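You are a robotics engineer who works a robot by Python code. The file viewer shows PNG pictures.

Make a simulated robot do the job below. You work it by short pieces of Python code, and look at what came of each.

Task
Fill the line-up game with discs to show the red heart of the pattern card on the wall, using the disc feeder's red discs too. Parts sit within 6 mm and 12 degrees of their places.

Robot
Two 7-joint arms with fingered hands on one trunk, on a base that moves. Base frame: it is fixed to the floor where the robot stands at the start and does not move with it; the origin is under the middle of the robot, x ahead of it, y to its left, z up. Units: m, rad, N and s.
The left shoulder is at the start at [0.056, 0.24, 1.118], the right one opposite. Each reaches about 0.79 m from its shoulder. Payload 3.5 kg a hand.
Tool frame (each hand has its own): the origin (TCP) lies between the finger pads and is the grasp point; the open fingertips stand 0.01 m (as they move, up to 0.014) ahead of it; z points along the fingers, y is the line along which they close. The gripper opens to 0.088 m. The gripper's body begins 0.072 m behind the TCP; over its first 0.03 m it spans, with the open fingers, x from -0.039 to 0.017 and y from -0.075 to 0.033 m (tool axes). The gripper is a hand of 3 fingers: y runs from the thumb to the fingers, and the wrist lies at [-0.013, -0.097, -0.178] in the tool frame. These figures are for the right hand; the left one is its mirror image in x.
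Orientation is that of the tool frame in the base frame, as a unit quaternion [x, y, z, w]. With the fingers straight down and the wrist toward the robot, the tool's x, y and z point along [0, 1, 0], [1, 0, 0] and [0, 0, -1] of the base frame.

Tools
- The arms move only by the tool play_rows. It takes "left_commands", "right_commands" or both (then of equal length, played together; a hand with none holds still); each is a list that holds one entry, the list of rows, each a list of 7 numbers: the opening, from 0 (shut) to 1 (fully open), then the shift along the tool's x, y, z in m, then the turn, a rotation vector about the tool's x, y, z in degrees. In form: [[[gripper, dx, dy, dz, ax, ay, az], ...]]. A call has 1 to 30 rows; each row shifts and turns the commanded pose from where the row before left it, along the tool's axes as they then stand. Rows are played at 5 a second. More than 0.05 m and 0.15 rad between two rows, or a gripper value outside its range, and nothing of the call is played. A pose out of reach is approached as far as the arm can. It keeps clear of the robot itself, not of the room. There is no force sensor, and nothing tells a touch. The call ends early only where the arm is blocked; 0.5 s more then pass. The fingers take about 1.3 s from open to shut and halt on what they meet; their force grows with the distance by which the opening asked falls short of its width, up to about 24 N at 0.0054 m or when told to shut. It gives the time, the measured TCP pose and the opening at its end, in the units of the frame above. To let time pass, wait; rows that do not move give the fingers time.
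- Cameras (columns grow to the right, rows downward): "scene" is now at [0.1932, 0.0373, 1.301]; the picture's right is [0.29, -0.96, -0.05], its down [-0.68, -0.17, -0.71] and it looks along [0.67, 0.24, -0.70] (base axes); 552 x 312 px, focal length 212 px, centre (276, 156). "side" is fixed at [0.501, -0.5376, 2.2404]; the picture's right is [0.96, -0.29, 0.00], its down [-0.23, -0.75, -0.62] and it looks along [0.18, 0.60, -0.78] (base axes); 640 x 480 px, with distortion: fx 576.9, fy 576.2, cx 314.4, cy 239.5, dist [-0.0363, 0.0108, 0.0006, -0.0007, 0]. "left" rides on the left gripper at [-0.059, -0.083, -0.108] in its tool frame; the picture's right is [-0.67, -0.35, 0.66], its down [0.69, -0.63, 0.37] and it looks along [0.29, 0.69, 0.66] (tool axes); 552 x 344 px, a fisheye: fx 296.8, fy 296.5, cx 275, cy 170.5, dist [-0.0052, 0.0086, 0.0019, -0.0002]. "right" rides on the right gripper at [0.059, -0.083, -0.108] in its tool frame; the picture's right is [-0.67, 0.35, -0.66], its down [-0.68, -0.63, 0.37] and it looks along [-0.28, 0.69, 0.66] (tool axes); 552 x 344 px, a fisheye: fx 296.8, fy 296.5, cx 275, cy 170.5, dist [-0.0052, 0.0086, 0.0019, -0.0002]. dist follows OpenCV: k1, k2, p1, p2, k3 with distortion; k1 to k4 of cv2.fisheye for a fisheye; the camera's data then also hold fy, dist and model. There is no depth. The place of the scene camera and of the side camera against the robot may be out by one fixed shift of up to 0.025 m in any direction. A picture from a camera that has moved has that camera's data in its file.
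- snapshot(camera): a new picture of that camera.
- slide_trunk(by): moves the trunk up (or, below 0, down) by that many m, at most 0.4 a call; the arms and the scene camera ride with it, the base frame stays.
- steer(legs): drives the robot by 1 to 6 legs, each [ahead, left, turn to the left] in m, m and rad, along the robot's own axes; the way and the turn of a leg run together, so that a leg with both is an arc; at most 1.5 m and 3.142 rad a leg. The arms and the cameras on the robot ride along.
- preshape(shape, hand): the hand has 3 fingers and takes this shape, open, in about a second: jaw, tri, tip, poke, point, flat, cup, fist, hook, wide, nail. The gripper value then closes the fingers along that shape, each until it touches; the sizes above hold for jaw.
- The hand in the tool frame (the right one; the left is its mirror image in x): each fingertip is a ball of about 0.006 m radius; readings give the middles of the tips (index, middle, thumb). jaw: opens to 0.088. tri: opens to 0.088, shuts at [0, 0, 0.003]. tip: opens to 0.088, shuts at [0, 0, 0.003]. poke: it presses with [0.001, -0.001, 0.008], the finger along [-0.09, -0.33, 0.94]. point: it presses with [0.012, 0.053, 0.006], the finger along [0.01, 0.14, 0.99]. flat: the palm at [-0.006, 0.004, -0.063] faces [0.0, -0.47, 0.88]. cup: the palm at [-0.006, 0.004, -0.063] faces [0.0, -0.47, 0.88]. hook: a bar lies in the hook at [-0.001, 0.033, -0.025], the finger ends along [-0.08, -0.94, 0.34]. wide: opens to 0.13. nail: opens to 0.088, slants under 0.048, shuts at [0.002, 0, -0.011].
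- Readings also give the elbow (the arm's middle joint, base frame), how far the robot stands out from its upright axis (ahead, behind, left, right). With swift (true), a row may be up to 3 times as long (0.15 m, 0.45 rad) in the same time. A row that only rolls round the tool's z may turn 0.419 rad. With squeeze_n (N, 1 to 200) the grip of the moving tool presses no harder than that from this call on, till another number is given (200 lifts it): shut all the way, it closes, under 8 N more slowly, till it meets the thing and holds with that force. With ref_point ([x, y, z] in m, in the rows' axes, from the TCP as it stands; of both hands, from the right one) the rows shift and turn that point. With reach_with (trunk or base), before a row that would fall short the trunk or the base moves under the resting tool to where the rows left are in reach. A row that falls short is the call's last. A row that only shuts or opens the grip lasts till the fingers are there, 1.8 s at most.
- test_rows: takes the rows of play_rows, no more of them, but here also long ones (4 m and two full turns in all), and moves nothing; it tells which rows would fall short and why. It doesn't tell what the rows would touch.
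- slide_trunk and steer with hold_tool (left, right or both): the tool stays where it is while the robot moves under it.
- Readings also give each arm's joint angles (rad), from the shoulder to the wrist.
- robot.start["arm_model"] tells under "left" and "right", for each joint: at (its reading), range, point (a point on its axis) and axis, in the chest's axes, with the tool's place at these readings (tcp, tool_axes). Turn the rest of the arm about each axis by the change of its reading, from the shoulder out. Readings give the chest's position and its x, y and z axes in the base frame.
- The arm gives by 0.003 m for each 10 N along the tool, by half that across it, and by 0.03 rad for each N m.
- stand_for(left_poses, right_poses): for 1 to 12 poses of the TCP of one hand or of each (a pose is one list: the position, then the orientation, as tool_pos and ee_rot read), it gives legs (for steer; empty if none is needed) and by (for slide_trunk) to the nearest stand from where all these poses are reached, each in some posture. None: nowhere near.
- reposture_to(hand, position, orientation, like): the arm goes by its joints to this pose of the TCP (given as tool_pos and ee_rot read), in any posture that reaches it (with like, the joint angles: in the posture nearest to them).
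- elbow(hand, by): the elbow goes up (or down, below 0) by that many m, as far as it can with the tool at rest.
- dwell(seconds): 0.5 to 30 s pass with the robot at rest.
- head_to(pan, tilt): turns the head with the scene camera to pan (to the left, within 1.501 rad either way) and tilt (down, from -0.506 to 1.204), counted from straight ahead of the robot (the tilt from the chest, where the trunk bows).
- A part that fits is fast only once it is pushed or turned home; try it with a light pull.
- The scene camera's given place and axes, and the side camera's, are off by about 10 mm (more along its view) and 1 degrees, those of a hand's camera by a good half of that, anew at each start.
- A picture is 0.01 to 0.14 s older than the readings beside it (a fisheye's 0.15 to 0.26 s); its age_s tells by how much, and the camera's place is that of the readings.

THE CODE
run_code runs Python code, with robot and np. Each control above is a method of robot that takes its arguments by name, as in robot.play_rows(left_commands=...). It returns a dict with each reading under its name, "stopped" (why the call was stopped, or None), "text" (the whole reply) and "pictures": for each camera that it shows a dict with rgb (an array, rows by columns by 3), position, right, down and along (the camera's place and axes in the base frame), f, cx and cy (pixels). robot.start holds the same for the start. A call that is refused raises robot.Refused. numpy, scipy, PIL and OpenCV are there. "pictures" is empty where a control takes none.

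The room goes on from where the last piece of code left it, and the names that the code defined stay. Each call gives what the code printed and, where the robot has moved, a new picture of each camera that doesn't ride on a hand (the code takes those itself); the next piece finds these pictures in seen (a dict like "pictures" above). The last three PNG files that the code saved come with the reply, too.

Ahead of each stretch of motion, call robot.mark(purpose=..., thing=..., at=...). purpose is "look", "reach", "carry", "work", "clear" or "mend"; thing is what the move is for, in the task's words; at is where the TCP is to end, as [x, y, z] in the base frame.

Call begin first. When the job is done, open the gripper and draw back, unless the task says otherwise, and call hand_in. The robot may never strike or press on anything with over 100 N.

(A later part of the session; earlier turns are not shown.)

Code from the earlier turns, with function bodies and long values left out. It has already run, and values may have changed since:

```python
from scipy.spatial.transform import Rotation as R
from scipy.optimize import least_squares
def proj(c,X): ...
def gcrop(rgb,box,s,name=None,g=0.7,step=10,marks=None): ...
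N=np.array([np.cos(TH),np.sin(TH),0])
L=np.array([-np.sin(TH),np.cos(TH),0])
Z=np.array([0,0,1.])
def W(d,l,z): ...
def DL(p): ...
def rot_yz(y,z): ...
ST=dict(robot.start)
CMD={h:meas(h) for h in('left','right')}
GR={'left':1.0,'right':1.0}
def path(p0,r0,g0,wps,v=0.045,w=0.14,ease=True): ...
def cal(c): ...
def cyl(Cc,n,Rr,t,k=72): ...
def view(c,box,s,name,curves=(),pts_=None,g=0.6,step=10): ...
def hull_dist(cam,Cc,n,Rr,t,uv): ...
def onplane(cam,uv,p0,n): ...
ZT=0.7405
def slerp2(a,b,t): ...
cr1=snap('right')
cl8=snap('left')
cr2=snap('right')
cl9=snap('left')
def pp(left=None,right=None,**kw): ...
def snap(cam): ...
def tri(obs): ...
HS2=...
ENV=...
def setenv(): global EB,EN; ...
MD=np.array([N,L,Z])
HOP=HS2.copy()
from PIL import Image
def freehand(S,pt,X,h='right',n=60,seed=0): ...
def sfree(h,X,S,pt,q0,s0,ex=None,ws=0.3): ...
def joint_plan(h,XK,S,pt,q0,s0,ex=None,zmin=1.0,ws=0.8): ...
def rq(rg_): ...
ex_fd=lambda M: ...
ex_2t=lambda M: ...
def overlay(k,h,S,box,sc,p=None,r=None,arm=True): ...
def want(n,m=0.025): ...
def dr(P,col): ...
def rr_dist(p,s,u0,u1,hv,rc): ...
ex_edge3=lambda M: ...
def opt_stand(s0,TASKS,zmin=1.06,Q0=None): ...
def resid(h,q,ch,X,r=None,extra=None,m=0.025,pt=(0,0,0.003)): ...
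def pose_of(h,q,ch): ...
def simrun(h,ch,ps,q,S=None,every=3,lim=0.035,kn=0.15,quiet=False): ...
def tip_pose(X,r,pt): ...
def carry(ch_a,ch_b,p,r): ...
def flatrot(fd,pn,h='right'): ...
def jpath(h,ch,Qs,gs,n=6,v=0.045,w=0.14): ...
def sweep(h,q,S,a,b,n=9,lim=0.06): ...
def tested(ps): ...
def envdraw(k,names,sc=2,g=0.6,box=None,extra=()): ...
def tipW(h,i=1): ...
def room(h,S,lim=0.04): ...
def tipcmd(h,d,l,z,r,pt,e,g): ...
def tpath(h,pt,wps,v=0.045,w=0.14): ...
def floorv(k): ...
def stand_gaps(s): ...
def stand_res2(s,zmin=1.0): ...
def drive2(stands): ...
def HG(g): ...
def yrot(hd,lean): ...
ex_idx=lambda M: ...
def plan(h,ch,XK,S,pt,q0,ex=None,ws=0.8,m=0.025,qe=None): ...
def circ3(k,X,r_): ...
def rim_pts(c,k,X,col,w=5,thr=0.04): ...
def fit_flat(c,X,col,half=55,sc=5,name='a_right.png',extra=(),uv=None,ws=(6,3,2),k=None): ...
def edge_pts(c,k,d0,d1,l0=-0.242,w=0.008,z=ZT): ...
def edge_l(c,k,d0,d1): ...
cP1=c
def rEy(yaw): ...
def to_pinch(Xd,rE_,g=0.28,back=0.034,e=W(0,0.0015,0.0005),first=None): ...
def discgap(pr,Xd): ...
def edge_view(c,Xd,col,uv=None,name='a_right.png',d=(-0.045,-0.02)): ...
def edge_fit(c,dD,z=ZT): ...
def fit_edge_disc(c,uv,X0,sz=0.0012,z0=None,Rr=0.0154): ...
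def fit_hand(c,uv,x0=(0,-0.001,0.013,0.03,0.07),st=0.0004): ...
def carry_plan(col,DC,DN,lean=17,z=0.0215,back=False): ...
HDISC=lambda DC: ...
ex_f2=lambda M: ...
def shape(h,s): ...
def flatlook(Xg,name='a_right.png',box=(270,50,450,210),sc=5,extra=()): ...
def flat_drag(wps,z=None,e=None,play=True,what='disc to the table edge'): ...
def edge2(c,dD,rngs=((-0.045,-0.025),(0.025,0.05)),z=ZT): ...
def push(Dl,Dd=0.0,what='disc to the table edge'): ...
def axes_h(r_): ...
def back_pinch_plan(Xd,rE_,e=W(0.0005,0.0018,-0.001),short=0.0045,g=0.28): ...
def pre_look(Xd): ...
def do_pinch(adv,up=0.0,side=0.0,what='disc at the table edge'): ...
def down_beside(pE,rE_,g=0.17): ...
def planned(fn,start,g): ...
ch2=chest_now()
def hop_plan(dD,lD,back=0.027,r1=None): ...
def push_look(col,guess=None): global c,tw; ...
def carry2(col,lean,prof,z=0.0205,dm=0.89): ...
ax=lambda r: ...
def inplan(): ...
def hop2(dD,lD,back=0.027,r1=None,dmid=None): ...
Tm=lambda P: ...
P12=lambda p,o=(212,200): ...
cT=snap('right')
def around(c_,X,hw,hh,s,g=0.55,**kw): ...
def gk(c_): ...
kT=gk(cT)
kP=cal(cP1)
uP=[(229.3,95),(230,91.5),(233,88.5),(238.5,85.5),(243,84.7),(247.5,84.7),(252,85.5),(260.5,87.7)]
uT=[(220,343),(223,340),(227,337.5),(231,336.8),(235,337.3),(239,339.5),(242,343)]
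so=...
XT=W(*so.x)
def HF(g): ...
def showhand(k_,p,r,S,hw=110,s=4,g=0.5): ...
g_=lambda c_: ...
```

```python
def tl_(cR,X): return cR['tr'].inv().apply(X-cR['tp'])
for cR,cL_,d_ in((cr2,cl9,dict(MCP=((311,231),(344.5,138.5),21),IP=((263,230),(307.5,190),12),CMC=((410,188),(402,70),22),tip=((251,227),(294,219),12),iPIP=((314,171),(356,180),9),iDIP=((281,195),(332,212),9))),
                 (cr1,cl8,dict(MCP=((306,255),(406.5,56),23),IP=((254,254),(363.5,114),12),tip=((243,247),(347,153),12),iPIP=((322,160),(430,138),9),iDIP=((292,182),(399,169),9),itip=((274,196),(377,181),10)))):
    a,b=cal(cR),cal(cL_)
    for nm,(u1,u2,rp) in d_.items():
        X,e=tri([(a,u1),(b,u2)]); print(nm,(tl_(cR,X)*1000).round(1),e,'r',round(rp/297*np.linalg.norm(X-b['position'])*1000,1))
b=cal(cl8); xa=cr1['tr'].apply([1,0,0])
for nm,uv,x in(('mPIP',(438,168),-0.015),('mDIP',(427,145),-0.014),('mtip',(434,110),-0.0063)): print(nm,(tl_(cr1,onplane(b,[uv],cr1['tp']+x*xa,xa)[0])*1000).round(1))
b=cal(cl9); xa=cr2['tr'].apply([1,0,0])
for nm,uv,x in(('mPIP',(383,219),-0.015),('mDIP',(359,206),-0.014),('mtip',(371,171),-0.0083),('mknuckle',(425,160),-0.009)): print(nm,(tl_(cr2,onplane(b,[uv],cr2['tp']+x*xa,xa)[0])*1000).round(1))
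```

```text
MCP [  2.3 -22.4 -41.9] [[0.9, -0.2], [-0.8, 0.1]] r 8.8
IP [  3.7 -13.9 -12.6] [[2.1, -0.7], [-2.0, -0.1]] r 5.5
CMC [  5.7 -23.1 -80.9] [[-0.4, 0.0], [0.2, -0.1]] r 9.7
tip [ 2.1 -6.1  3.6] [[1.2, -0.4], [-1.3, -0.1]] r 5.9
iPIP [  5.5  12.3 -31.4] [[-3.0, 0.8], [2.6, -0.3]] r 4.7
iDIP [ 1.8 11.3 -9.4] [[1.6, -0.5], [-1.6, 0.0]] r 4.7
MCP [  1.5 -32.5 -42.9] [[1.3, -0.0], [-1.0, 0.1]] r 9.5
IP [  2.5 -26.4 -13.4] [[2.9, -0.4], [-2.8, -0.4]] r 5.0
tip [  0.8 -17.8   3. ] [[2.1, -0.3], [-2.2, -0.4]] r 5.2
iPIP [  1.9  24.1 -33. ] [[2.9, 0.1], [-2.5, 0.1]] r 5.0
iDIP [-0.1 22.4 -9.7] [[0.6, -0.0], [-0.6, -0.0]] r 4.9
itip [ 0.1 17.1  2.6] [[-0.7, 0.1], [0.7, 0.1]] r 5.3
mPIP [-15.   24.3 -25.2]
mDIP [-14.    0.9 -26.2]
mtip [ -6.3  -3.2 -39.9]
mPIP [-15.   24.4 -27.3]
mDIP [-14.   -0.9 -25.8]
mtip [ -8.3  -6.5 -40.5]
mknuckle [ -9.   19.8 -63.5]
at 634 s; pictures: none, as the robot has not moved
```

```python
def HF(g):
    "the right hand in the tip shape, densely; index tip first, thumb tip second"
    y=0.006+0.044*g; e=y-0.0076
    th=np.array([[0,-y,0.003,0.006],[0.002,-y-0.0078,-0.013,0.0075],[0.002,-0.0235-0.88*e,-0.042,0.0097],[0.004,-0.024-0.45*e,-0.06,0.013],[0.005,-0.023,-0.081,0.014]])
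    ix_=np.array([[0,y,0.003,0.006],[0,y+0.0048,-0.0097,0.0062],[0.003,0.0135+0.95*e,-0.032,0.007],[0.008,0.02,-0.063,0.01]])
    mid=np.array([[-0.009,0.02,-0.063,0.0095],[-0.009,0.0243,-0.026,0.008],[-0.008,0,-0.026,0.0075],[-0.007,-0.003,-0.042,0.0065]]); o=[ix_[0],th[0]]
    for c_ in(ix_,th,mid):
        for a,b in zip(c_[:-1],c_[1:]): o+=[a+(b-a)*t for t in(0.25,0.5,0.75,1)]
    return np.vstack([o,mid[:1],HS2[[6,10,11,12,13,14,15,16]]])
ZF=0.7455
TB=dict(wall=((0.805,0.907),(-0.1875,-0.1755),(0.74,0.7965)),lip=((0.8062,0.8102),(-0.18,0.01),(0.74,0.7535)),handle=((0.8153,0.82),(-0.0965,-0.069),(0.7855,0.803)),tab=((0.82,0.844),(-0.0965,-0.069),(0.786,0.791)),
   slider=((0.8435,0.869),(-0.18,0.01),(0.786,0.792)),grid=((0.847,0.865),(-0.18,0.01),(0.79,0.9235)),post=((0.8435,0.869),(-0.1875,-0.1755),(0.74,0.93)),tower=((0.545,0.66),(-0.152,-0.045),(0.74,0.868)),wallL=((0.805,0.907),(0.0095,0.0215),(0.74,0.7965)),bottle=((0.69,0.76),(0.0,0.085),(0.74,1.02)),
   floor=((0.806,0.907),(-0.18,0.01),(0.70,ZF)),table=((0.455,1.27),(-0.243,1.3),(0.7,ZT)))
TN=list(TB); TBB=np.array([TB[k] for k in TN])
def tgaps(p,r,S):
    P_=(p+r.apply(S[:,:3]))@MD.T; dd=np.maximum(TBB[None,:,:,0]-P_[:,None],P_[:,None]-TBB[None,:,:,1]); G=np.linalg.norm(np.maximum(dd,0),axis=2)+np.minimum(dd.max(2),0)-S[:,3:4]
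    for nm in('floor','table'): G[[0,1,2,3,4,14,15,16],TN.index(nm)]=1
    return G
def trep(p,r,S,lim=0.012): G=tgaps(p,r,S); return {TN[j]:(round(G[:,j].min()*1000,1),int(G[:,j].argmin())) for j in range(len(TN)) if G[:,j].min()<lim}
def trot(psi,lean,roll=0):
    "y toward the left, its left end turned to the front by psi; the hand leans to the front by lean and to the left by roll"
    a=np.radians(psi); y=np.cos(a)*L-np.sin(a)*N; f=np.cos(a)*N+np.sin(a)*L; b=np.radians(lean); r=rot_yz(y,np.sin(b)*f-np.cos(b)*Z); return R.from_rotvec(-np.radians(roll)*f)*r
PM3=np.array([0,0,0.003]); S45=HF(0.44)
for lean in(15,20,25,30,35,40,45):
    best=[]
    for psi in range(-20,41,5):
        r=trot(psi,lean)
        for d in np.arange(0.8265,0.842,0.002):
            for l in np.arange(-0.15,-0.10,0.003):
                p=W(d,l,ZF+0.006)-r.apply(PM3); G=tgaps(p,r,S45); G[:,TN.index('lip')]+=0.003; best.append((G.min(),psi,d,l))
    m,psi,d,l=max(best); r=trot(psi,lean); print(lean,round(m*1000,1),psi,round(d,4),round(l,4),trep(W(d,l,ZF+0.006)-r.apply(PM3),r,S45))
```

```text
15 -0.9 -20 0.8265 -0.135 {'wall': (np.float64(-0.1), 21), 'lip': (np.float64(-0.6), 14), 'handle': (np.float64(-0.3), 10), 'tab': (np.float64(-0.9), 9), 'slider': (np.float64(0.6), 33), 'grid': (np.float64(5.3), 32)}
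20 -0.5 -20 0.8265 -0.138 {'wall': (np.float64(-0.5), 19), 'lip': (np.float64(-0.9), 14), 'handle': (np.float64(1.3), 10), 'tab': (np.float64(1.3), 9), 'slider': (np.float64(2.9), 33), 'grid': (np.float64(7.8), 33), 'floor': (np.float64(11.7), 5)}
25 0.1 -20 0.8265 -0.138 {'wall': (np.float64(1.0), 18), 'lip': (np.float64(-1.4), 15), 'handle': (np.float64(0.1), 10), 'tab': (np.float64(1.1), 9), 'slider': (np.float64(5.3), 33), 'grid': (np.float64(10.1), 33), 'floor': (np.float64(11.3), 5)}
30 0.0 -5 0.8265 -0.129 {'wall': (np.float64(1.7), 21), 'lip': (np.float64(2.8), 16), 'handle': (np.float64(0.0), 32), 'tab': (np.float64(0.4), 32), 'floor': (np.float64(10.8), 5)}
35 1.7 -10 0.8265 -0.132 {'wall': (np.float64(3.2), 19), 'lip': (np.float64(0.4), 15), 'handle': (np.float64(1.7), 32), 'tab': (np.float64(2.4), 32), 'floor': (np.float64(10.2), 5)}
40 2.3 -15 0.8285 -0.135 {'wall': (np.float64(3.3), 18), 'lip': (np.float64(-0.7), 16), 'handle': (np.float64(2.9), 31), 'tab': (np.float64(3.4), 32), 'floor': (np.float64(9.5), 17)}
45 2.2 10 0.8265 -0.12 {'wall': (np.float64(2.3), 21), 'lip': (np.float64(0.5), 4), 'handle': (np.float64(2.2), 33), 'tab': (np.float64(6.1), 33), 'floor': (np.float64(8.4), 17)}
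at 634 s; pictures: none, as the robot has not moved
```

```python
from scipy.optimize import minimize
fmt=lambda d_:{k:(float(v[0]),v[1]) for k,v in d_.items()}
def softmin(G,t=0.0004): return -t*np.log(np.exp(-(G-G.min())/t).sum())+G.min()
def cgap(p,r,S): G=tgaps(p,r,S); G[:,TN.index('lip')]+=0.0015; return softmin(G.min(0))
S39=HF(0.39)
for lean in(10,15,20,25,30,35,40,50):
    res=[]
    for psi0 in(-35,-15,10):
        f=lambda x:-1000*cgap(W(max(x[1]/1000,0.8262),x[2]/1000,ZF+0.006)-trot(x[0]*3,lean).apply(PM3),trot(x[0]*3,lean),S39)
        so=minimize(f,[psi0/3,828,-134 if psi0<0 else -122],method='Nelder-Mead',options=dict(xatol=0.05,fatol=0.01,initial_simplex=np.array([psi0/3,828,-134 if psi0<0 else -122])+np.vstack([np.zeros(3),2*np.eye(3)]))); res.append((so.fun,*so.x))
    m,psi,d,l=min(res); d=max(d,826.2); r=trot(psi*3,lean); print(lean,round(-m,1),round(psi*3),round(d,1),round(l,1),fmt(trep(W(d/1000,l/1000,ZF+0.006)-r.apply(PM3),r,S39,0.008)))
print('drag'); S0=HF(0.02); PI0=np.array([0,0.0069,0.003]); ZTOP=ZF+0.0062+0.006
for nm,(d,l) in dict(start=(0.831,-0.151),end=(0.8255,-0.129)).items():
    for roll in(0,8,16,24):
        res=[]
        for psi in range(-70,21,5):
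            for lean in range(10,46,5):
                r=trot(psi,lean,roll); res.append((cgap(W(d,l,ZTOP-0.002)-r.apply(PI0),r,S0),psi,lean))
        m,psi,lean=max(res); r=trot(psi,lean,roll); print(nm,roll,round(m*1000,1),psi,lean,fmt(trep(W(d,l,ZTOP-0.002)-r.apply(PI0),r,S0)))
```

```text
10 -0.5 -17 826.2 -133.1 {'wall': (-0.1, 21), 'lip': (1.4, 14), 'handle': (0.9, 10), 'tab': (-0.0, 9), 'slider': (-0.1, 33), 'grid': (3.5, 32), 'post': (2.0, 46)}
15 0.5 -20 826.2 -135.3 {'wall': (1.0, 21), 'lip': (-0.1, 14), 'handle': (1.3, 10), 'tab': (1.3, 10), 'slider': (0.9, 33), 'grid': (5.6, 32)}
20 1.1 -20 827.3 -137.1 {'wall': (1.6, 20), 'lip': (0.0, 15), 'handle': (1.8, 11), 'tab': (1.9, 10), 'slider': (2.1, 33), 'grid': (7.1, 33)}
25 1.4 -20 829.0 -138.4 {'wall': (1.8, 19), 'lip': (0.5, 15), 'handle': (1.9, 11), 'tab': (2.2, 10), 'slider': (2.8, 33), 'grid': (7.8, 33)}
30 1.8 -6 826.2 -131.4 {'wall': (2.2, 20), 'lip': (2.4, 16), 'handle': (2.2, 9), 'tab': (2.5, 32)}
35 2.6 -9 827.9 -133.3 {'wall': (3.1, 20), 'lip': (1.5, 16), 'handle': (3.2, 32), 'tab': (3.5, 32)}
40 2.8 -12 831.7 -135.0 {'wall': (3.2, 19), 'lip': (2.0, 16), 'handle': (3.2, 31), 'tab': (3.7, 32)}
50 3.3 5 828.1 -124.9 {'wall': (4.0, 20), 'lip': (2.2, 5), 'handle': (3.6, 33), 'tab': (6.8, 33), 'floor': (7.3, 17)}
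drag
start 0 3.4 -30 35 {'wall': (3.5, 18), 'lip': (4.2, 15), 'slider': (3.9, 33), 'grid': (8.2, 33), 'tower': (5.6, 49)}
start 8 4.0 -25 40 {'wall': (4.0, 17), 'lip': (6.4, 15), 'handle': (10.1, 43), 'slider': (7.1, 33), 'grid': (11.9, 33), 'tower': (9.9, 49)}
start 16 4.4 -20 45 {'wall': (4.4, 17), 'lip': (8.4, 15), 'handle': (9.2, 43), 'slider': (11.8, 33), 'floor': (11.3, 5)}
start 24 5.1 -15 45 {'wall': (5.1, 17), 'lip': (9.0, 6), 'handle': (8.2, 30), 'tab': (11.0, 30), 'floor': (10.3, 5)}
end 0 6.9 -5 20 {'wall': (8.5, 22), 'lip': (7.0, 15), 'handle': (7.6, 32), 'tab': (7.0, 33), 'slider': (9.9, 33)}
end 8 7.1 10 40 {'wall': (7.8, 21), 'lip': (6.2, 4), 'handle': (7.3, 33), 'tab': (9.6, 33)}
end 16 7.2 20 35 {'wall': (9.4, 22), 'lip': (5.9, 4), 'handle': (7.8, 33), 'tab': (10.6, 33)}
end 24 6.5 20 35 {'lip': (5.0, 5), 'handle': (8.3, 33), 'tab': (11.3, 33), 'floor': (11.6, 5)}
at 634 s; pictures: none, as the robot has not moved
```

```python
ENV['footR']=((0.805,0.907),(-0.1875,-0.175),(0.7405,0.797)); ENV['footL']=((0.805,0.907),(0.009,0.0215),(0.7405,0.797)); ENV['tab']=((0.815,0.848),(-0.097,-0.069),(0.785,0.803))
for k_ in('footR','footL','tab'): EB[EN.index(k_)]=np.array(ENV[k_])
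def tcheck(ps,e=np.zeros(3),lim=0.012,start=None,sub=4):
    out={}; prev=start
    for i,(p,r,g) in enumerate(ps):
        seq=[(p,r,g)] if prev is None else [(prev[0]+(p-prev[0])*t,slerp2(prev[1],r,t),prev[2]+(g-prev[2])*t) for t in np.linspace(0,1,sub+1)[1:]]; prev=(p,r,g)
        for a,b,c_ in seq:
            for k_,v in trep(a+e,b,HF(c_),lim).items():
                if v[0]<out.get(k_,(99,))[0]: out[k_]=(float(v[0]),v[1],i)
    return out
rDr=trot(-27,37,8); rPi=trot(-8,33); eT=W(-0.001,0.0012,-0.0015)
ptp=lambda X,r,g,pt:(X-r.apply(pt)-eT,r,g)
def to_tray():
    p0,r0=CMD['right']; S_=lambda t:slerp2(r0,rDr,t)
    w=[(p0+0.028*Z-0.005*L-0.003*N,r0,0.15,0.02),(W(0.815,-0.12,0.965),S_(0.25),0.1),(W(0.785,-0.15,0.89),S_(0.62),0.05),(W(0.795,-0.152,0.815),S_(0.92),0.02),(ptp(W(0.812,-0.147,0.783),rDr,0.02,PI0)[0],rDr,0.02,0.03)]
    return path(p0,r0,GR['right'],w)
pt_=to_tray(); print(len(pt_)); QT=simrun('right',ch2,pt_,ST['right_joint angles'],HG(0.1),kn=0.04,every=2); print(tcheck(pt_,eT,0.03))
pd_=[ptp(W(0.826,-0.1485,0.766),rDr,0.02,PI0),ptp(W(0.831,-0.1485,ZTOP-0.002),rDr,0.02,PI0),ptp(W(0.8285,-0.136,ZTOP-0.002),slerp2(rDr,rPi,0.4),0.02,PI0),ptp(W(0.826,-0.1235,ZTOP-0.002),slerp2(rDr,rPi,0.8),0.02,PI0)]
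print('drag',tcheck(pd_,eT,start=pt_[-1])); QT=simrun('right',ch2,pd_,QT[-1],HG(0.02),kn=0.04,every=3)
XP_=W(0.8275,-0.1325,ZF+0.006); zt_=rPi.apply([0,0,1])
pq=[ptp(W(0.823,-0.1245,ZTOP+0.004),rPi,0.02,PI0),ptp(XP_-0.0125*zt_,rPi,0.39,PM3),ptp(XP_,rPi,0.39,PM3)]
for i in range(3): print('pinch',i,tcheck(pq[i:i+1],eT,start=(pd_+pq)[3+i]))
QT=simrun('right',ch2,pq,QT[-1],HG(0.39),kn=0.04,every=3)
rSet=trot(0,20)
ph_=[ptp(XP_+W(-0.005,0,0.0125),rPi,0.355,PM3),ptp(W(0.797,-0.136,ZF+0.019),slerp2(rPi,rSet,0.45),0.355,PM3),ptp(W(0.777,-0.145,ZT+0.014),slerp2(rPi,rSet,0.9),0.355,PM3),ptp(W(0.772,-0.15,ZT+0.006),rSet,0.355,PM3)]
for i in range(4): print('hop',i,tcheck(ph_[i:i+1],eT,0.02,start=(pq+ph_)[2+i]))
QT=simrun('right',ch2,ph_,QT[-1],HG(0.39),kn=0.04,every=3)
```

```text
13
0 tcp [ 0.858 -0.087  0.965] q [ 0.85  1.36 -0.55  1.87  1.31 -1.63  2.  ] elbow [ 0.66 -0.41  1.09] 
2 tcp [ 0.837 -0.104  0.968] q [ 0.81  1.45 -0.54  1.98  1.33 -1.61  1.87] elbow [ 0.65 -0.42  1.11] 
4 tcp [ 0.809 -0.126  0.961] q [ 0.73  1.55 -0.53  2.11  1.31 -1.56  1.7 ] elbow [ 0.64 -0.45  1.13] 
6 tcp [ 0.791 -0.143  0.924] q [ 0.63  1.58 -0.57  2.19  1.17 -1.46  1.51] elbow [ 0.63 -0.46  1.13] 
8 tcp [ 0.785 -0.15   0.88 ] q [ 0.58  1.52 -0.64  2.19  1.   -1.4   1.3 ] elbow [ 0.63 -0.46  1.11] 
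10 tcp [ 0.791 -0.151  0.836] q [ 0.56  1.44 -0.74  2.12  0.85 -1.33  1.05] elbow [ 0.63 -0.45  1.08] 
12 tcp [ 0.808 -0.153  0.788] q [ 0.57  1.35 -0.84  1.97  0.7  -1.2   0.79] elbow [ 0.63 -0.44  1.05] 
least room {'grid': (22, 0, 12), 'tower': (-3, 15, 11), 'footR': (5, 1, 12), 'tab': (12, 3, 12), 'lip': (20, 0, 12)}
{'tower': (-8.8, 49, 12), 'wall': (10.1, 14, 12), 'handle': (19.7, 33, 12), 'lip': (23.6, 0, 12), 'slider': (25.7, 0, 12), 'grid': (26.5, 33, 12), 'tab': (25.2, 33, 12)}
drag {'wall': (7.0, 17, 0), 'tower': (-3.4, 49, 0), 'lip': (4.6, 15, 3), 'slider': (4.8, 33, 1), 'grid': (9.7, 33, 1), 'handle': (-1.2, 32, 3), 'tab': (-0.4, 33, 3)}
0 tcp [ 0.822 -0.155  0.771] q [ 0.57  1.31 -0.86  1.89  0.66 -1.13  0.75] elbow [ 0.63 -0.43  1.04] 
3 tcp [ 0.824 -0.131  0.76 ] q [ 0.55  1.35 -0.89  1.82  0.54 -0.66  0.51] elbow [ 0.63 -0.44  1.05] 
least room {'grid': (5, 0, 1), 'footR': (0, 8, 1), 'lip': (4, 1, 3), 'tab': (-5, 5, 3), 'tower': (3, 15, 0), 'table': (32, 3, 1)}
pinch 0 {'lip': (5.4, 15, 0), 'handle': (-0.5, 32, 0), 'tab': (-0.1, 33, 0)}
pinch 1 {'lip': (5.2, 1, 0), 'handle': (1.7, 33, 0), 'tab': (2.2, 33, 0), 'wall': (6.0, 19, 0)}
pinch 2 {'wall': (2.5, 20, 0), 'lip': (2.0, 16, 0), 'handle': (1.9, 8, 0), 'tab': (2.3, 33, 0), 'floor': (10.5, 5, 0)}
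0 tcp [ 0.821 -0.132  0.766] q [ 0.54  1.39 -0.9   1.82  0.53 -0.54  0.45] elbow [ 0.63 -0.45  1.06] 
2 tcp [ 0.827 -0.133  0.756] q [ 0.54  1.37 -0.91  1.78  0.52 -0.51  0.43] elbow [ 0.63 -0.45  1.05] 
least room {'grid': (4, 0, 2), 'footR': (-4, 8, 2), 'lip': (2, 1, 1), 'tab': (-7, 5, 2), 'table': (33, 8, 2)}
hop 0 {'wall': (3.4, 20, 0), 'lip': (3.5, 15, 0), 'handle': (1.9, 8, 0), 'tab': (2.8, 33, 0), 'slider': (14.1, 33, 0), 'grid': (18.3, 33, 0), 'floor': (13.6, 5, 0), 'table': (18.6, 5, 0)}
hop 1 {'wall': (6.5, 18, 0), 'lip': (4.8, 1, 0), 'handle': (4.3, 33, 0), 'tab': (6.6, 33, 0)}
hop 2 {'wall': (15.2, 1, 0), 'lip': (9.4, 0, 0), 'table': (19.6, 5, 0)}
hop 3 {'table': (11.7, 5, 0)}
0 tcp [ 0.822 -0.133  0.768] q [ 0.54  1.4  -0.9   1.83  0.54 -0.54  0.45] elbow [ 0.63 -0.45  1.06] 
3 tcp [ 0.772 -0.151  0.751] q [ 0.75  1.54 -1.25  1.85  0.94 -0.23  0.07] elbow [ 0.63 -0.45  1.11] 
least room {'grid': (9, 0, 0), 'footR': (-1, 8, 0), 'lip': (4, 0, 1), 'tab': (-2, 2, 0), 'table': (32, 8, 3)}
at 634 s; pictures: none, as the robot has not moved
```

```python
def cg2(p,r,S):
    G=tgaps(p,r,S); G[:,TN.index('lip')]+=0.001; G[:,TN.index('tower')]-=0.012; return softmin(G.min(0))
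def best_rot(Xs,pt,S,x0,wr=0.02):
    f=lambda x:-1000*min(cg2(X-trot(*x).apply(pt),trot(*x),S) for X in Xs)+wr*np.linalg.norm(np.array(x)-[-7,33,0])
    so=minimize(f,x0,method='Nelder-Mead',options=dict(initial_simplex=np.array(x0)+np.vstack([np.zeros(3),5*np.eye(3)]),xatol=0.2,fatol=0.01)); r=trot(*so.x); return so.x.round(1),[fmt(trep(X-r.apply(pt),r,S,0.016)) for X in Xs]
for l in(-0.1485,-0.151): print('start',l,*best_rot([W(0.831,l,ZTOP-0.002),W(0.818,l+0.002,0.79)],PI0,S0,[-15,32,10],0.05))
for l in(-0.1235,-0.126): print('end',l,*best_rot([W(0.826,l,ZTOP-0.002)],PI0,S0,[0,33,0],0.08))
```

```text
start -0.1485 [-13.2  45.8  22.1] [{'wall': (6.5, 17), 'lip': (8.7, 6), 'handle': (9.0, 30), 'tab': (11.0, 31), 'slider': (16.0, 33), 'post': (15.2, 1), 'floor': (10.4, 5), 'table': (15.4, 5)}, {'wall': (10.1, 14), 'handle': (14.5, 33)}]
start -0.151 [-11.8  48.   29.3] [{'wall': (5.7, 17), 'lip': (6.8, 7), 'handle': (9.5, 30), 'tab': (12.0, 31), 'post': (13.6, 1), 'floor': (9.1, 5), 'table': (14.1, 5)}, {'wall': (8.7, 1), 'handle': (15.0, 33)}]
end -0.1235 [ 1.2 32.  -8.4] [{'wall': (6.4, 23), 'lip': (5.0, 16), 'handle': (6.2, 33), 'tab': (6.4, 33), 'floor': (11.9, 17)}]
end -0.126 [-3.  27.6 -5.8] [{'wall': (7.2, 23), 'lip': (5.7, 16), 'handle': (7.0, 33), 'tab': (6.9, 33), 'slider': (14.2, 33), 'floor': (13.7, 17)}]
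at 634 s; pictures: none, as the robot has not moved
```

```python
rDr=trot(-15,37,15); rDe=trot(0,31,1); rPi=trot(-7,33)
def to_tray():
    p0,r0=CMD['right']; S_=lambda t:slerp2(r0,rDr,t)
    w=[(p0+0.028*Z-0.005*L-0.003*N,r0,0.15,0.02),(W(0.818,-0.12,0.965),S_(0.25),0.1),(W(0.797,-0.15,0.89),S_(0.62),0.05),(W(0.803,-0.152,0.822),S_(0.92),0.02),(ptp(W(0.817,-0.146,0.785),rDr,0.02,PI0)[0],rDr,0.02,0.03)]
    return path(p0,r0,GR['right'],w)
pt_=to_tray(); print(len(pt_)); QT=simrun('right',ch2,pt_,ST['right_joint angles'],HG(0.1),kn=0.04,every=4); print(tcheck(pt_,eT,0.03)); print(tcheck(pt_[:9],eT,0.04))
pd_=[ptp(W(0.827,-0.149,0.766),rDr,0.02,PI0),ptp(W(0.831,-0.1495,ZTOP-0.002),rDr,0.02,PI0),ptp(W(0.8285,-0.137,ZTOP-0.002),slerp2(rDr,rDe,0.45),0.02,PI0),ptp(W(0.826,-0.125,ZTOP-0.002),rDe,0.02,PI0)]
for i in range(4): print('drag',i,tcheck(pd_[i:i+1],eT,start=(pt_[-1:]+pd_)[i]))
QT=simrun('right',ch2,pd_,QT[-1],HG(0.02),kn=0.04,every=3)
```

```text
14
0 tcp [ 0.858 -0.087  0.966] q [ 0.85  1.37 -0.55  1.87  1.31 -1.63  2.  ] elbow [ 0.66 -0.41  1.09] 
4 tcp [ 0.815 -0.124  0.963] q [ 0.73  1.55 -0.52  2.07  1.32 -1.5   1.6 ] elbow [ 0.64 -0.45  1.13] 
8 tcp [ 0.797 -0.15   0.893] q [ 0.58  1.56 -0.6   2.13  1.1  -1.28  1.11] elbow [ 0.62 -0.46  1.12] 
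12 tcp [ 0.804 -0.152  0.819] q [ 0.58  1.42 -0.76  2.02  0.91 -1.15  0.56] elbow [ 0.63 -0.45  1.07] 
13 tcp [ 0.815 -0.153  0.791] q [ 0.58  1.37 -0.81  1.93  0.85 -1.09  0.41] elbow [ 0.63 -0.44  1.06] 
least room {'grid': (18, 0, 13), 'tower': (20, 15, 12), 'footR': (5, 1, 13), 'tab': (12, 3, 13), 'lip': (23, 0, 13)}
{'grid': (24.4, 0, 13), 'tower': (16.1, 49, 13), 'wall': (8.5, 16, 13), 'handle': (16.1, 33, 13), 'slider': (20.5, 0, 13), 'tab': (21.8, 33, 13), 'lip': (26.2, 0, 13), 'post': (28.3, 1, 13)}
{'grid': (25.4, 33, 8)}
drag 0 {'wall': (4.7, 17, 0)}
drag 1 {'wall': (4.2, 17, 0), 'slider': (9.7, 33, 0), 'handle': (9.4, 43, 0), 'lip': (10.0, 15, 0)}
drag 2 {'wall': (6.0, 19, 0), 'lip': (8.6, 15, 0), 'handle': (7.6, 31, 0), 'slider': (10.5, 33, 0), 'tab': (8.7, 32, 0)}
drag 3 {'wall': (10.4, 21, 0), 'lip': (7.2, 15, 0), 'handle': (2.6, 33, 0), 'tab': (2.7, 33, 0)}
0 tcp [ 0.825 -0.156  0.772] q [ 0.57  1.33 -0.83  1.86  0.81 -1.03  0.37] elbow [ 0.63 -0.44  1.05] 
3 tcp [ 0.825 -0.133  0.76 ] q [ 0.56  1.4  -0.91  1.74  0.87 -0.38 -0.03] elbow [ 0.63 -0.45  1.06] 
least room {'grid': (4, 0, 1), 'footR': (-5, 8, 1), 'lip': (7, 2, 2), 'tab': (0, 5, 3), 'tower': (28, 15, 0), 'table': (29, 3, 1)}
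at 634 s; pictures: none, as the robot has not moved
```

```python
pt_=to_tray(); pt_+=pt_[-1:]*3
def tdraw(k_,names,box,sc,g=0.55,extra=()):
    for nm in names: ENV['_'+nm]=TB[nm]
    im=envdraw(k_,['_'+nm for nm in names],sc=sc,g=g,box=box,extra=extra)
    for nm in names: del ENV['_'+nm]
    return im
if tested({'right':pt_}):
    robot.mark(purpose='reach',thing='cream disc in the catch tray',at=[float(a) for a in pt_[-1][0]]); pp(right=pt_,squeeze_n=6)
    cA=snap('right'); kA=cal(cA); print(cA['tips'],fmt(trep(cA['tp'],cA['tr'],HF(0.02),0.025)))
    Image.fromarray(gcrop(cA['rgb'],(0,0,552,344),3,None,g=0.55,step=20)).save('a.png')
    Image.fromarray(tdraw(kA,['wall','lip','handle','tab','slider','wallL'],(0,0,552,344),3,extra=list(cyl(XT,Z,0.0156,0.0062)))).save('b.png')
```

```text
right n 17 t 637.2 dlz [ 0.8142 -0.15    0.7888] err mm [-0.4  2.5 -1.8] deg [-0.16 -0.05 -0.06] open 0.0008 j [ 0.57  1.37 -0.8   1.94  0.85 -1.08  0.4 ]
[[ 0.0014  0.0078  0.0029]
 [-0.0068 -0.0035 -0.0391]
 [ 0.     -0.0082  0.0031]] {'wall': (9.8, 16), 'handle': (14.7, 33), 'tab': (20.5, 33), 'slider': (20.0, 0), 'grid': (23.9, 0), 'tower': (19.4, 49)}
at 637 s; pictures: scene, side, a.png, b.png
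```

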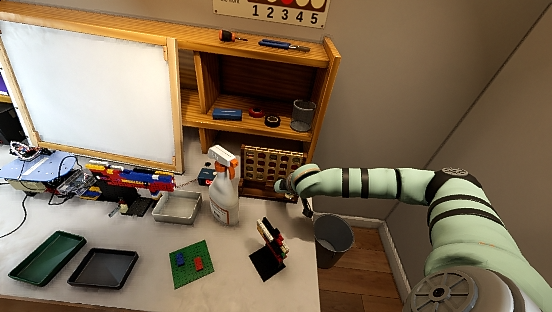

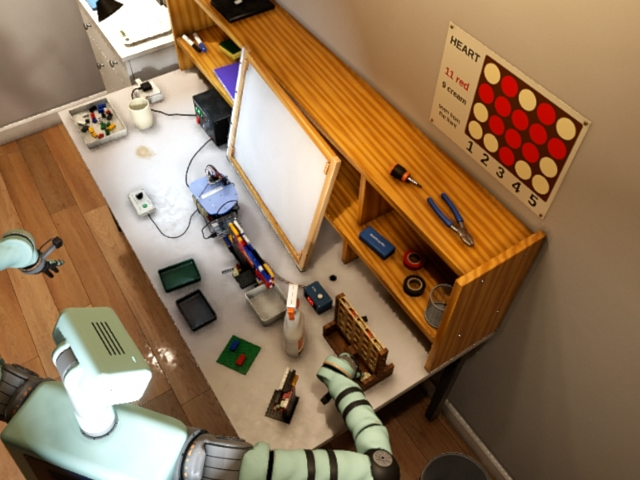

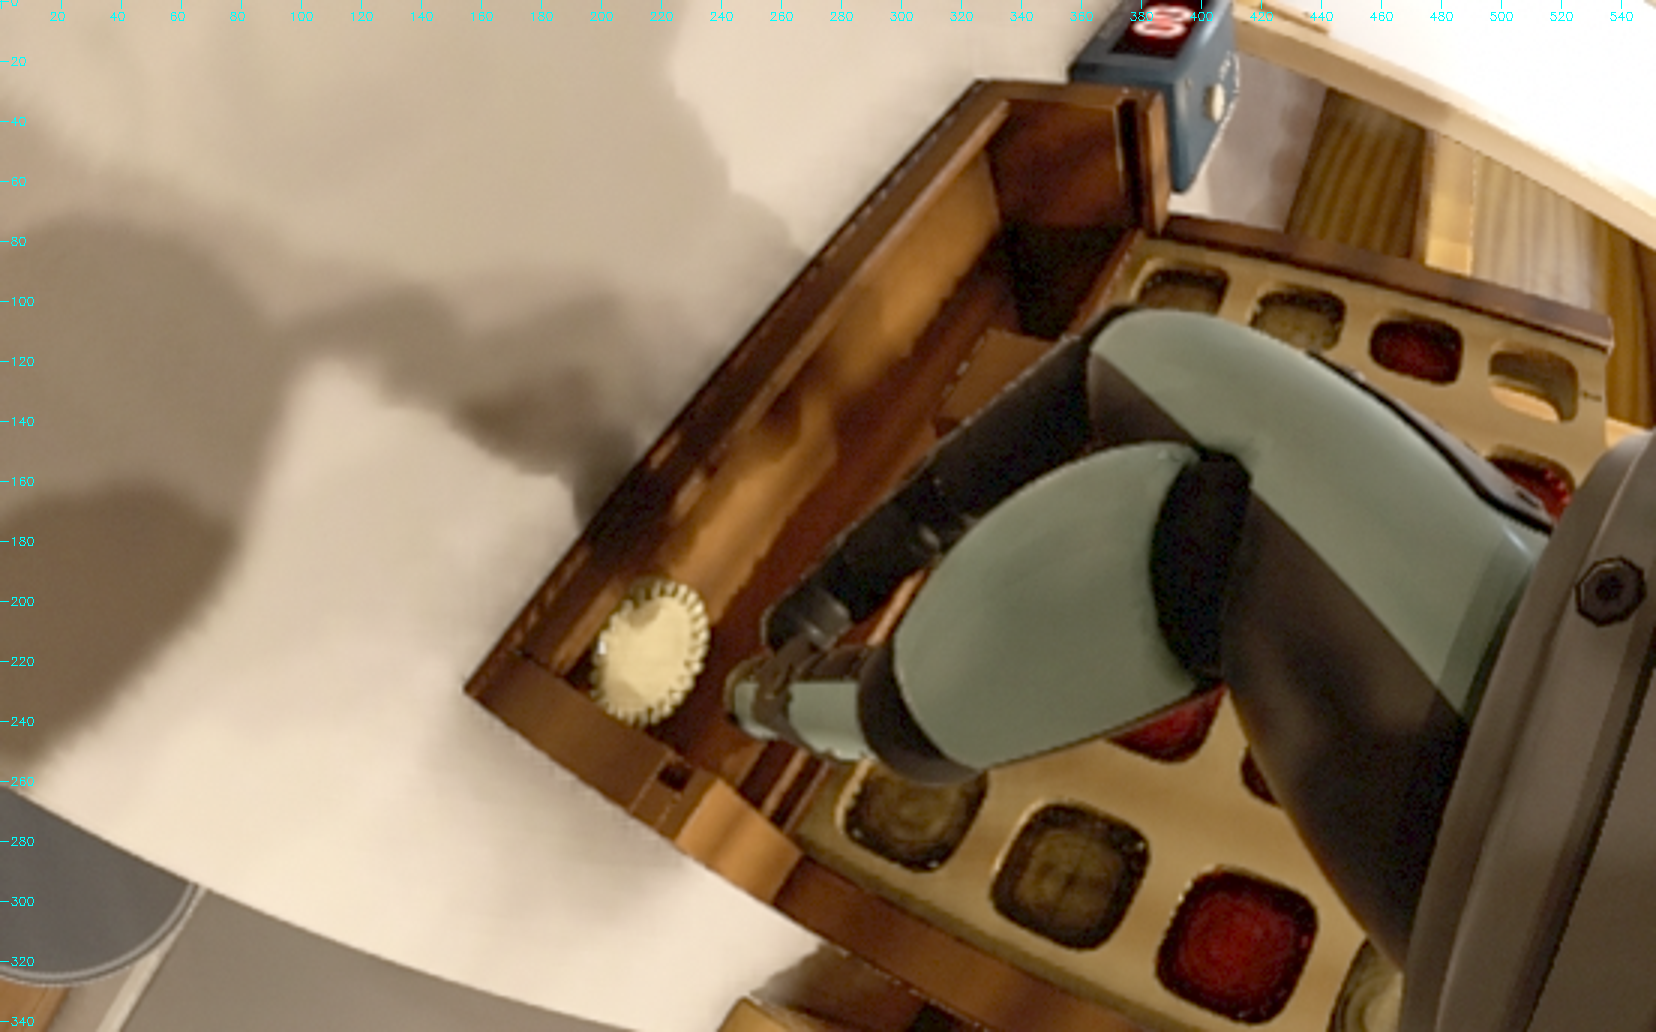

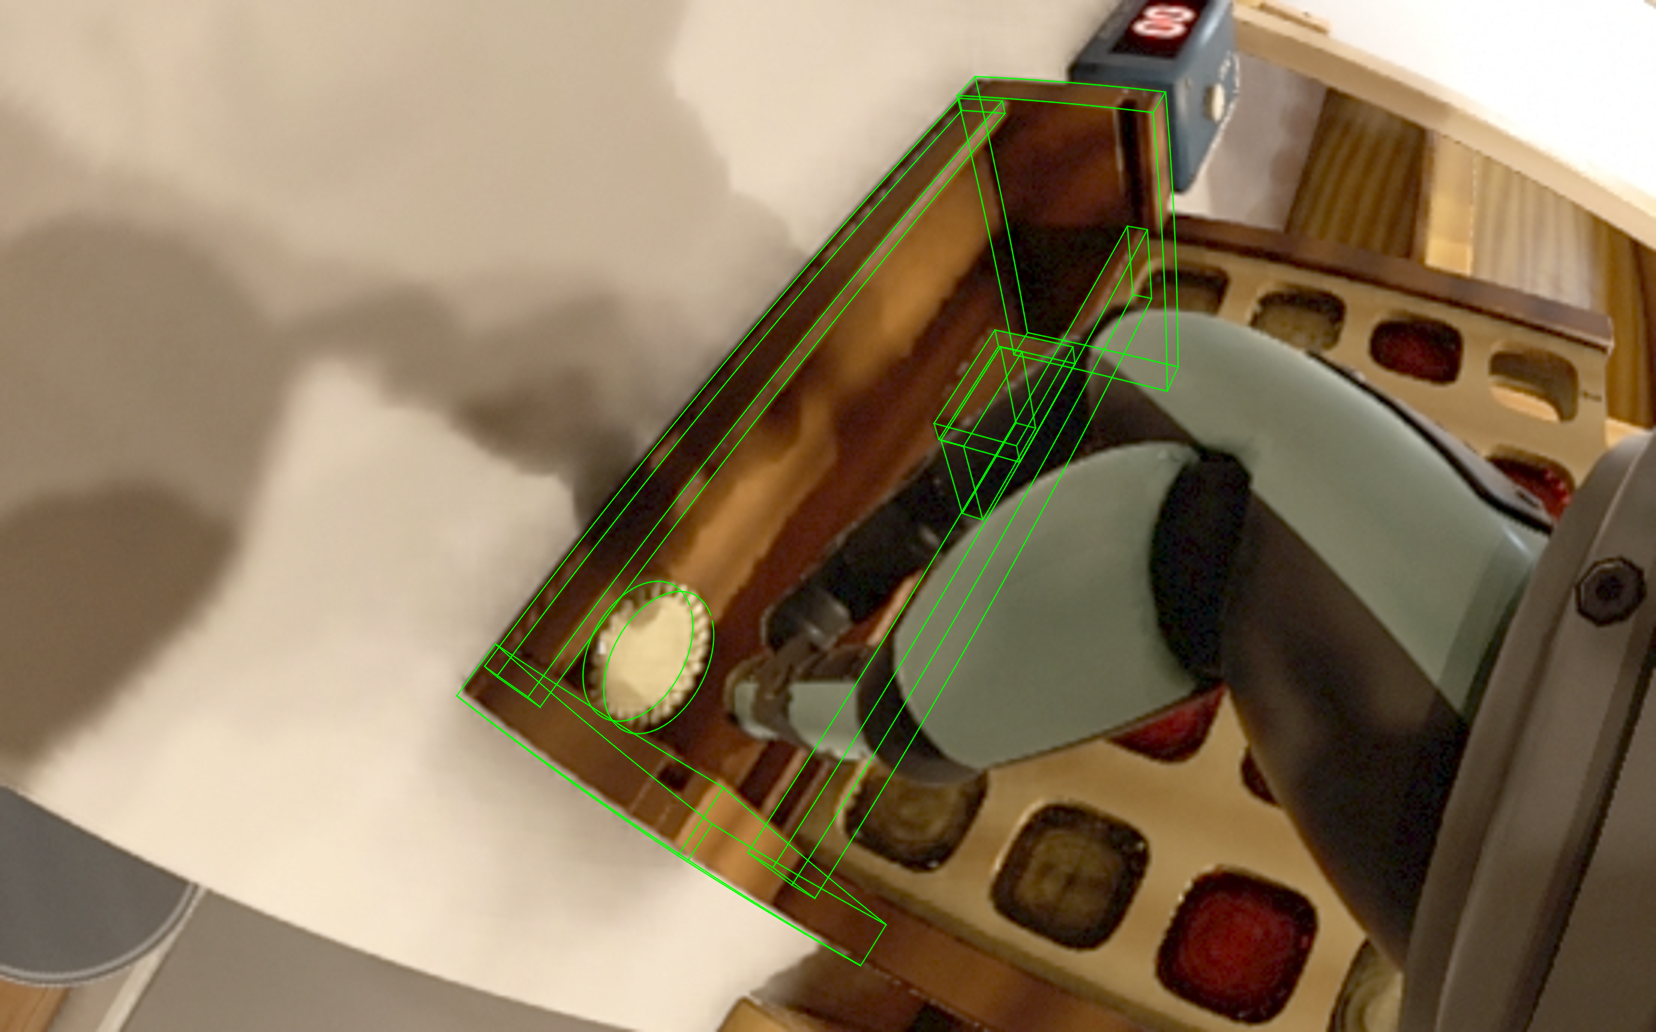

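```python
rDe=trot(-3,29,-2); zd=ZTOP-0.002
pd_=[ptp(W(0.826,-0.1485,0.768),rDr,0.02,PI0),ptp(W(0.8315,-0.1495,ZTOP+0.0015),rDr,0.02,PI0),ptp(W(0.8315,-0.1495,zd),rDr,0.02,PI0)]
pd_+=[ptp(W(0.8315-0.006*t,-0.1495+0.024*t,zd+0.0005*t),slerp2(rDr,rDe,t**1.2),0.02,PI0) for t in(0.25,0.5,0.75,1)]
print(tcheck(pd_,eT,start=pt_[-1])); pd_+=pd_[-1:]*2
if tested({'right':pd_}):
    robot.mark(purpose='work',thing='cream disc: slide it away from the tray wall',at=[float(a) for a in pd_[-1][0]]); pp(right=pd_)
    cA=snap('right'); kA=cal(cA); print(cA['tips'],DL(tipW('right',0)),DL(tipW('right',2)),fmt(trep(cA['tp'],cA['tr'],HF(0.02),0.012)))
    box=(190,130,350,290); Xe=W(0.8275,-0.1335,ZF+0.0031)
    Image.fromarray(np.hstack([gcrop(cA['rgb'],box,5.5,None,g=0.55),tdraw(kA,['wall','lip','handle'],box,5.5,extra=list(cyl(Xe,Z,0.0156,0.0062)))])).save('a.png')
```

```text
{'wall': (4.2, 17, 1), 'slider': (8.1, 33, 1), 'handle': (4.3, 33, 6), 'lip': (6.1, 15, 6), 'tab': (4.3, 33, 6)}
right n 9 t 639.5 dlz [ 0.824  -0.1313  0.7612] err mm [-0.7  2.3  1.1] deg [-0.04  0.11  0.19] open 0.0023 j [ 0.51  1.4  -0.85  1.75  0.85 -0.35  0.04]
[[ 0.0006  0.0072  0.0041]
 [-0.0068 -0.0035 -0.0391]
 [-0.0022 -0.0068  0.002 ]] [ 0.8258 -0.1241  0.7576] [ 0.8265 -0.1383  0.7603] {'wall': (11.9, 22), 'lip': (8.2, 15), 'handle': (3.4, 33), 'tab': (3.3, 33)}
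at 640 s; pictures: scene, side, a.png
```

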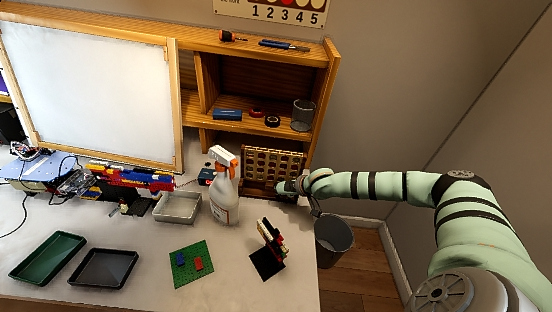

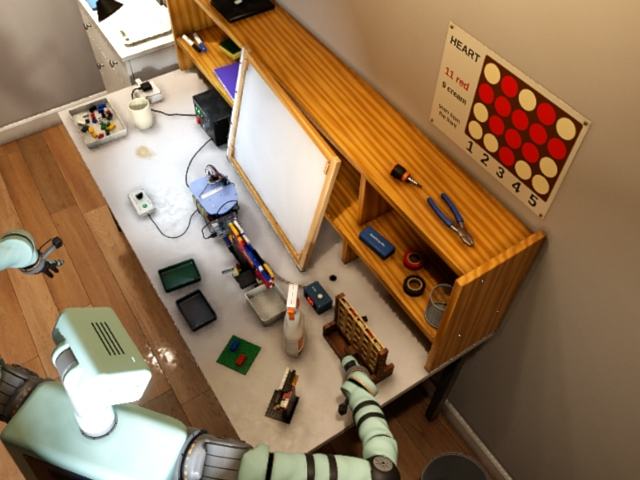

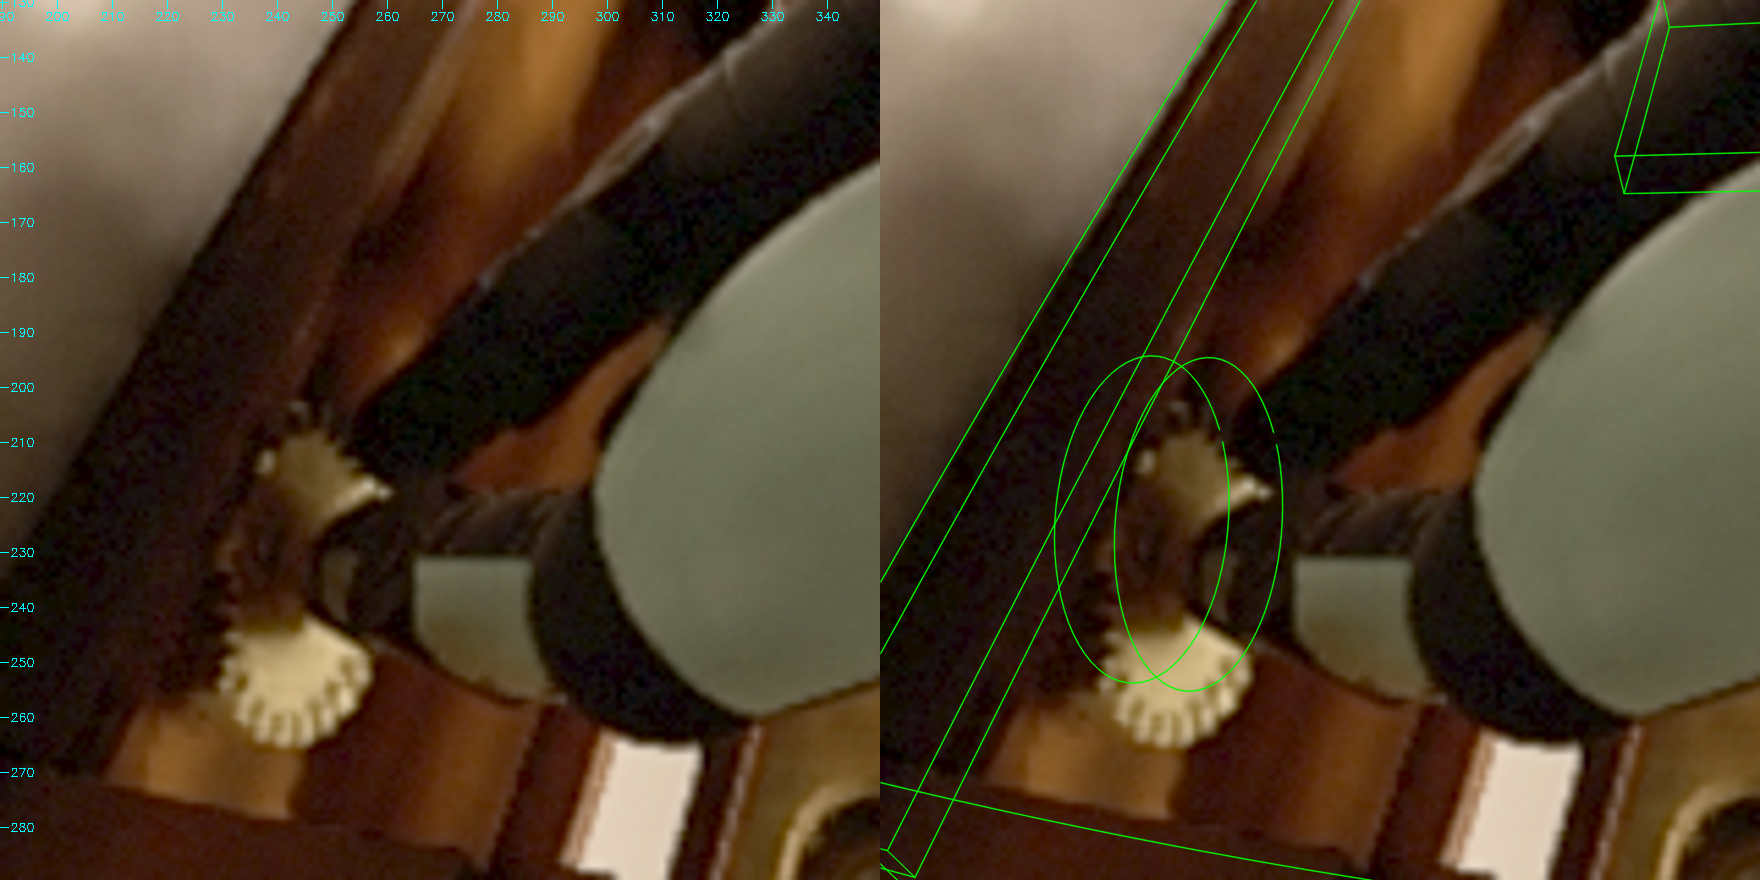

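```python
box=(205,195,285,290)
Image.fromarray(gcrop(cA['rgb'],box,10,None,g=0.4,step=5)).save('a.png')
uv=[(229.5,252),(231.5,258.5),(236,263.5),(242,265.7),(248.5,264.5),(254,259),(257.3,252),(244,202.5)]
def facefit(k_,uv,X0,ztop):
    def f(x):
        P_=onplane(k_,uv,W(0,0,ztop),Z); return (np.linalg.norm((P_-W(x[0],x[1],ztop)),axis=1)-0.0154)*1000
    so=least_squares(f,DL(X0)[:2],x_scale=0.001); print(so.x.round(4),so.fun.round(1)); return W(*so.x,ztop-0.0031)
for zt_ in(0.7505,0.7517,0.753,0.7545): Xe=facefit(kA,uv,Xe,zt_)
print('wall edge',[DL(x).round(4) for x in onplane(kA,[(210,271.8),(240,278.2),(275,283)],W(0.805,0,0),N)])
```

```text
[ 0.8312 -0.1384] [ 0.6  0.7  0.1 -0.3  0.4  1.   1.1  2.3]
[ 0.8293 -0.1394] [ 0.5  0.6  0.  -0.3  0.3  0.9  0.9  1.9]
[ 0.8274 -0.1404] [ 0.4  0.5 -0.  -0.3  0.2  0.7  0.7  1.4]
[ 0.8251 -0.1416] [ 0.3  0.4 -0.1 -0.4  0.1  0.5  0.4  0.8]
wall edge [array([ 0.805 , -0.1736,  0.7602]), array([ 0.805 , -0.1738,  0.7735]), array([ 0.805 , -0.1734,  0.7869])]
at 640 s; pictures: a.png
```

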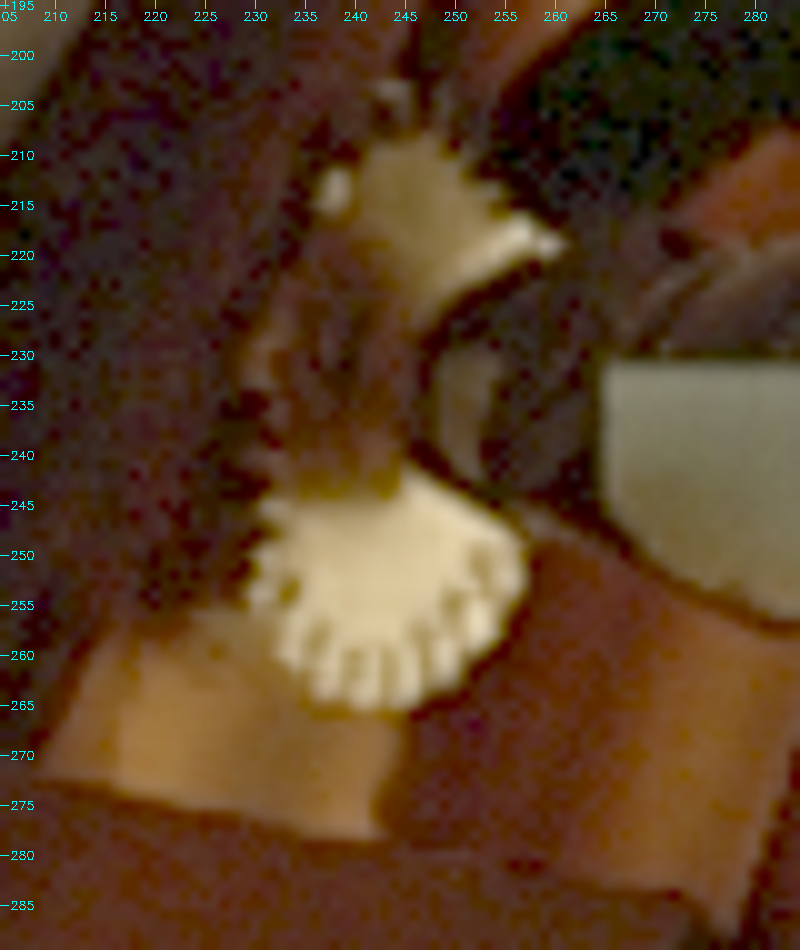

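```python
PT0=np.array([-0.0015,-0.007,0.0025]); p0,r0=CMD['right']; T0=p0+r0.apply(PT0); print(DL(T0+eT))
T1=T0+W(0.001,0.0105,0)
for x in((-3,29,-2),(-3,32,-10),(-3,33,-14),(2,33,-10),(5,35,-8),(-7,33,-14),(0,38,-10)):
    r=trot(*x); print(x,fmt(trep(T1+eT+0.002*Z-r.apply(PT0),r,S0,0.014)))
```

```text
[ 0.8258 -0.1395  0.7569]
(-3, 29, -2) {'lip': (8.2, 15), 'handle': (-5.8, 33), 'tab': (-6.2, 33)}
(-3, 32, -10) {'lip': (7.4, 15), 'handle': (-1.9, 33), 'tab': (-1.8, 33)}
(-3, 33, -14) {'lip': (6.8, 16), 'handle': (0.4, 33), 'tab': (0.9, 33)}
(2, 33, -10) {'wall': (13.0, 23), 'lip': (7.6, 15), 'handle': (-1.2, 33), 'tab': (-0.4, 33)}
(5, 35, -8) {'wall': (12.8, 23), 'lip': (7.6, 15), 'handle': (-1.6, 33), 'tab': (0.5, 33)}
(-7, 33, -14) {'lip': (6.6, 16), 'handle': (-0.1, 33), 'tab': (0.3, 33)}
(0, 38, -10) {'lip': (6.4, 16), 'handle': (-1.7, 33), 'tab': (-0.0, 33)}
at 640 s; pictures: none, as the robot has not moved
```

```python
for x in((-3,33,-18),(-3,33,-22),(-5,33,-25),(0,35,-20)):
    r=trot(*x); seq=[(T0+(T1-T0)*t+eT+0.002*Z-slerp2(r0,r,t).apply(PT0),slerp2(r0,r,t),0.02) for t in(0.25,0.5,0.75,1)]
    print(x,fmt(trep(seq[-1][0],r,S0,0.014)),tcheck(seq))
    pq=[(T1+eT+W(-0.001,-0.001,0.007)-r.apply(PT0),r,0.02),(XP_-0.0125*rPi.apply([0,0,1])-rPi.apply(PM3),rPi,0.39)]
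    print('   ',tcheck(pq,start=seq[-1],sub=8))
```

```text
(-3, 33, -18) {'wall': (12.0, 23), 'lip': (6.4, 16), 'handle': (2.9, 33), 'tab': (3.7, 33)} {'wall': (11.0, 22, 0), 'lip': (6.4, 16, 3), 'handle': (2.9, 33, 3), 'tab': (3.4, 33, 2)}
    {'wall': (5.3, 19, 1), 'lip': (5.5, 1, 1), 'handle': (2.0, 33, 1), 'tab': (3.0, 33, 1)}
(-3, 33, -22) {'wall': (10.1, 23), 'lip': (5.9, 16), 'handle': (5.5, 33), 'tab': (6.6, 33), 'floor': (13.3, 17)} {'wall': (9.9, 23, 2), 'lip': (5.9, 16, 3), 'handle': (4.4, 33, 0), 'tab': (4.4, 33, 0)}
    {'wall': (5.3, 19, 1), 'lip': (5.5, 1, 1), 'handle': (2.0, 33, 1), 'tab': (3.0, 33, 1)}
(-5, 33, -25) {'wall': (10.4, 23), 'lip': (5.3, 16), 'handle': (7.2, 33), 'tab': (8.5, 33), 'floor': (12.7, 17)} {'wall': (10.0, 23, 1), 'lip': (5.3, 16, 3), 'handle': (4.7, 33, 0), 'tab': (4.7, 33, 0)}
    {'wall': (5.3, 19, 1), 'lip': (5.5, 1, 1), 'handle': (2.0, 33, 1), 'tab': (3.0, 33, 1)}
(0, 35, -20) {'wall': (9.9, 23), 'lip': (6.0, 16), 'handle': (4.5, 33), 'tab': (5.7, 33), 'floor': (13.3, 17)} {'wall': (9.9, 23, 2), 'lip': (6.0, 16, 3), 'handle': (4.1, 33, 1), 'tab': (4.2, 33, 0)}
    {'wall': (5.3, 19, 1), 'lip': (5.5, 1, 1), 'handle': (2.0, 33, 1), 'tab': (3.0, 33, 1)}
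at 640 s; pictures: none, as the robot has not moved
```

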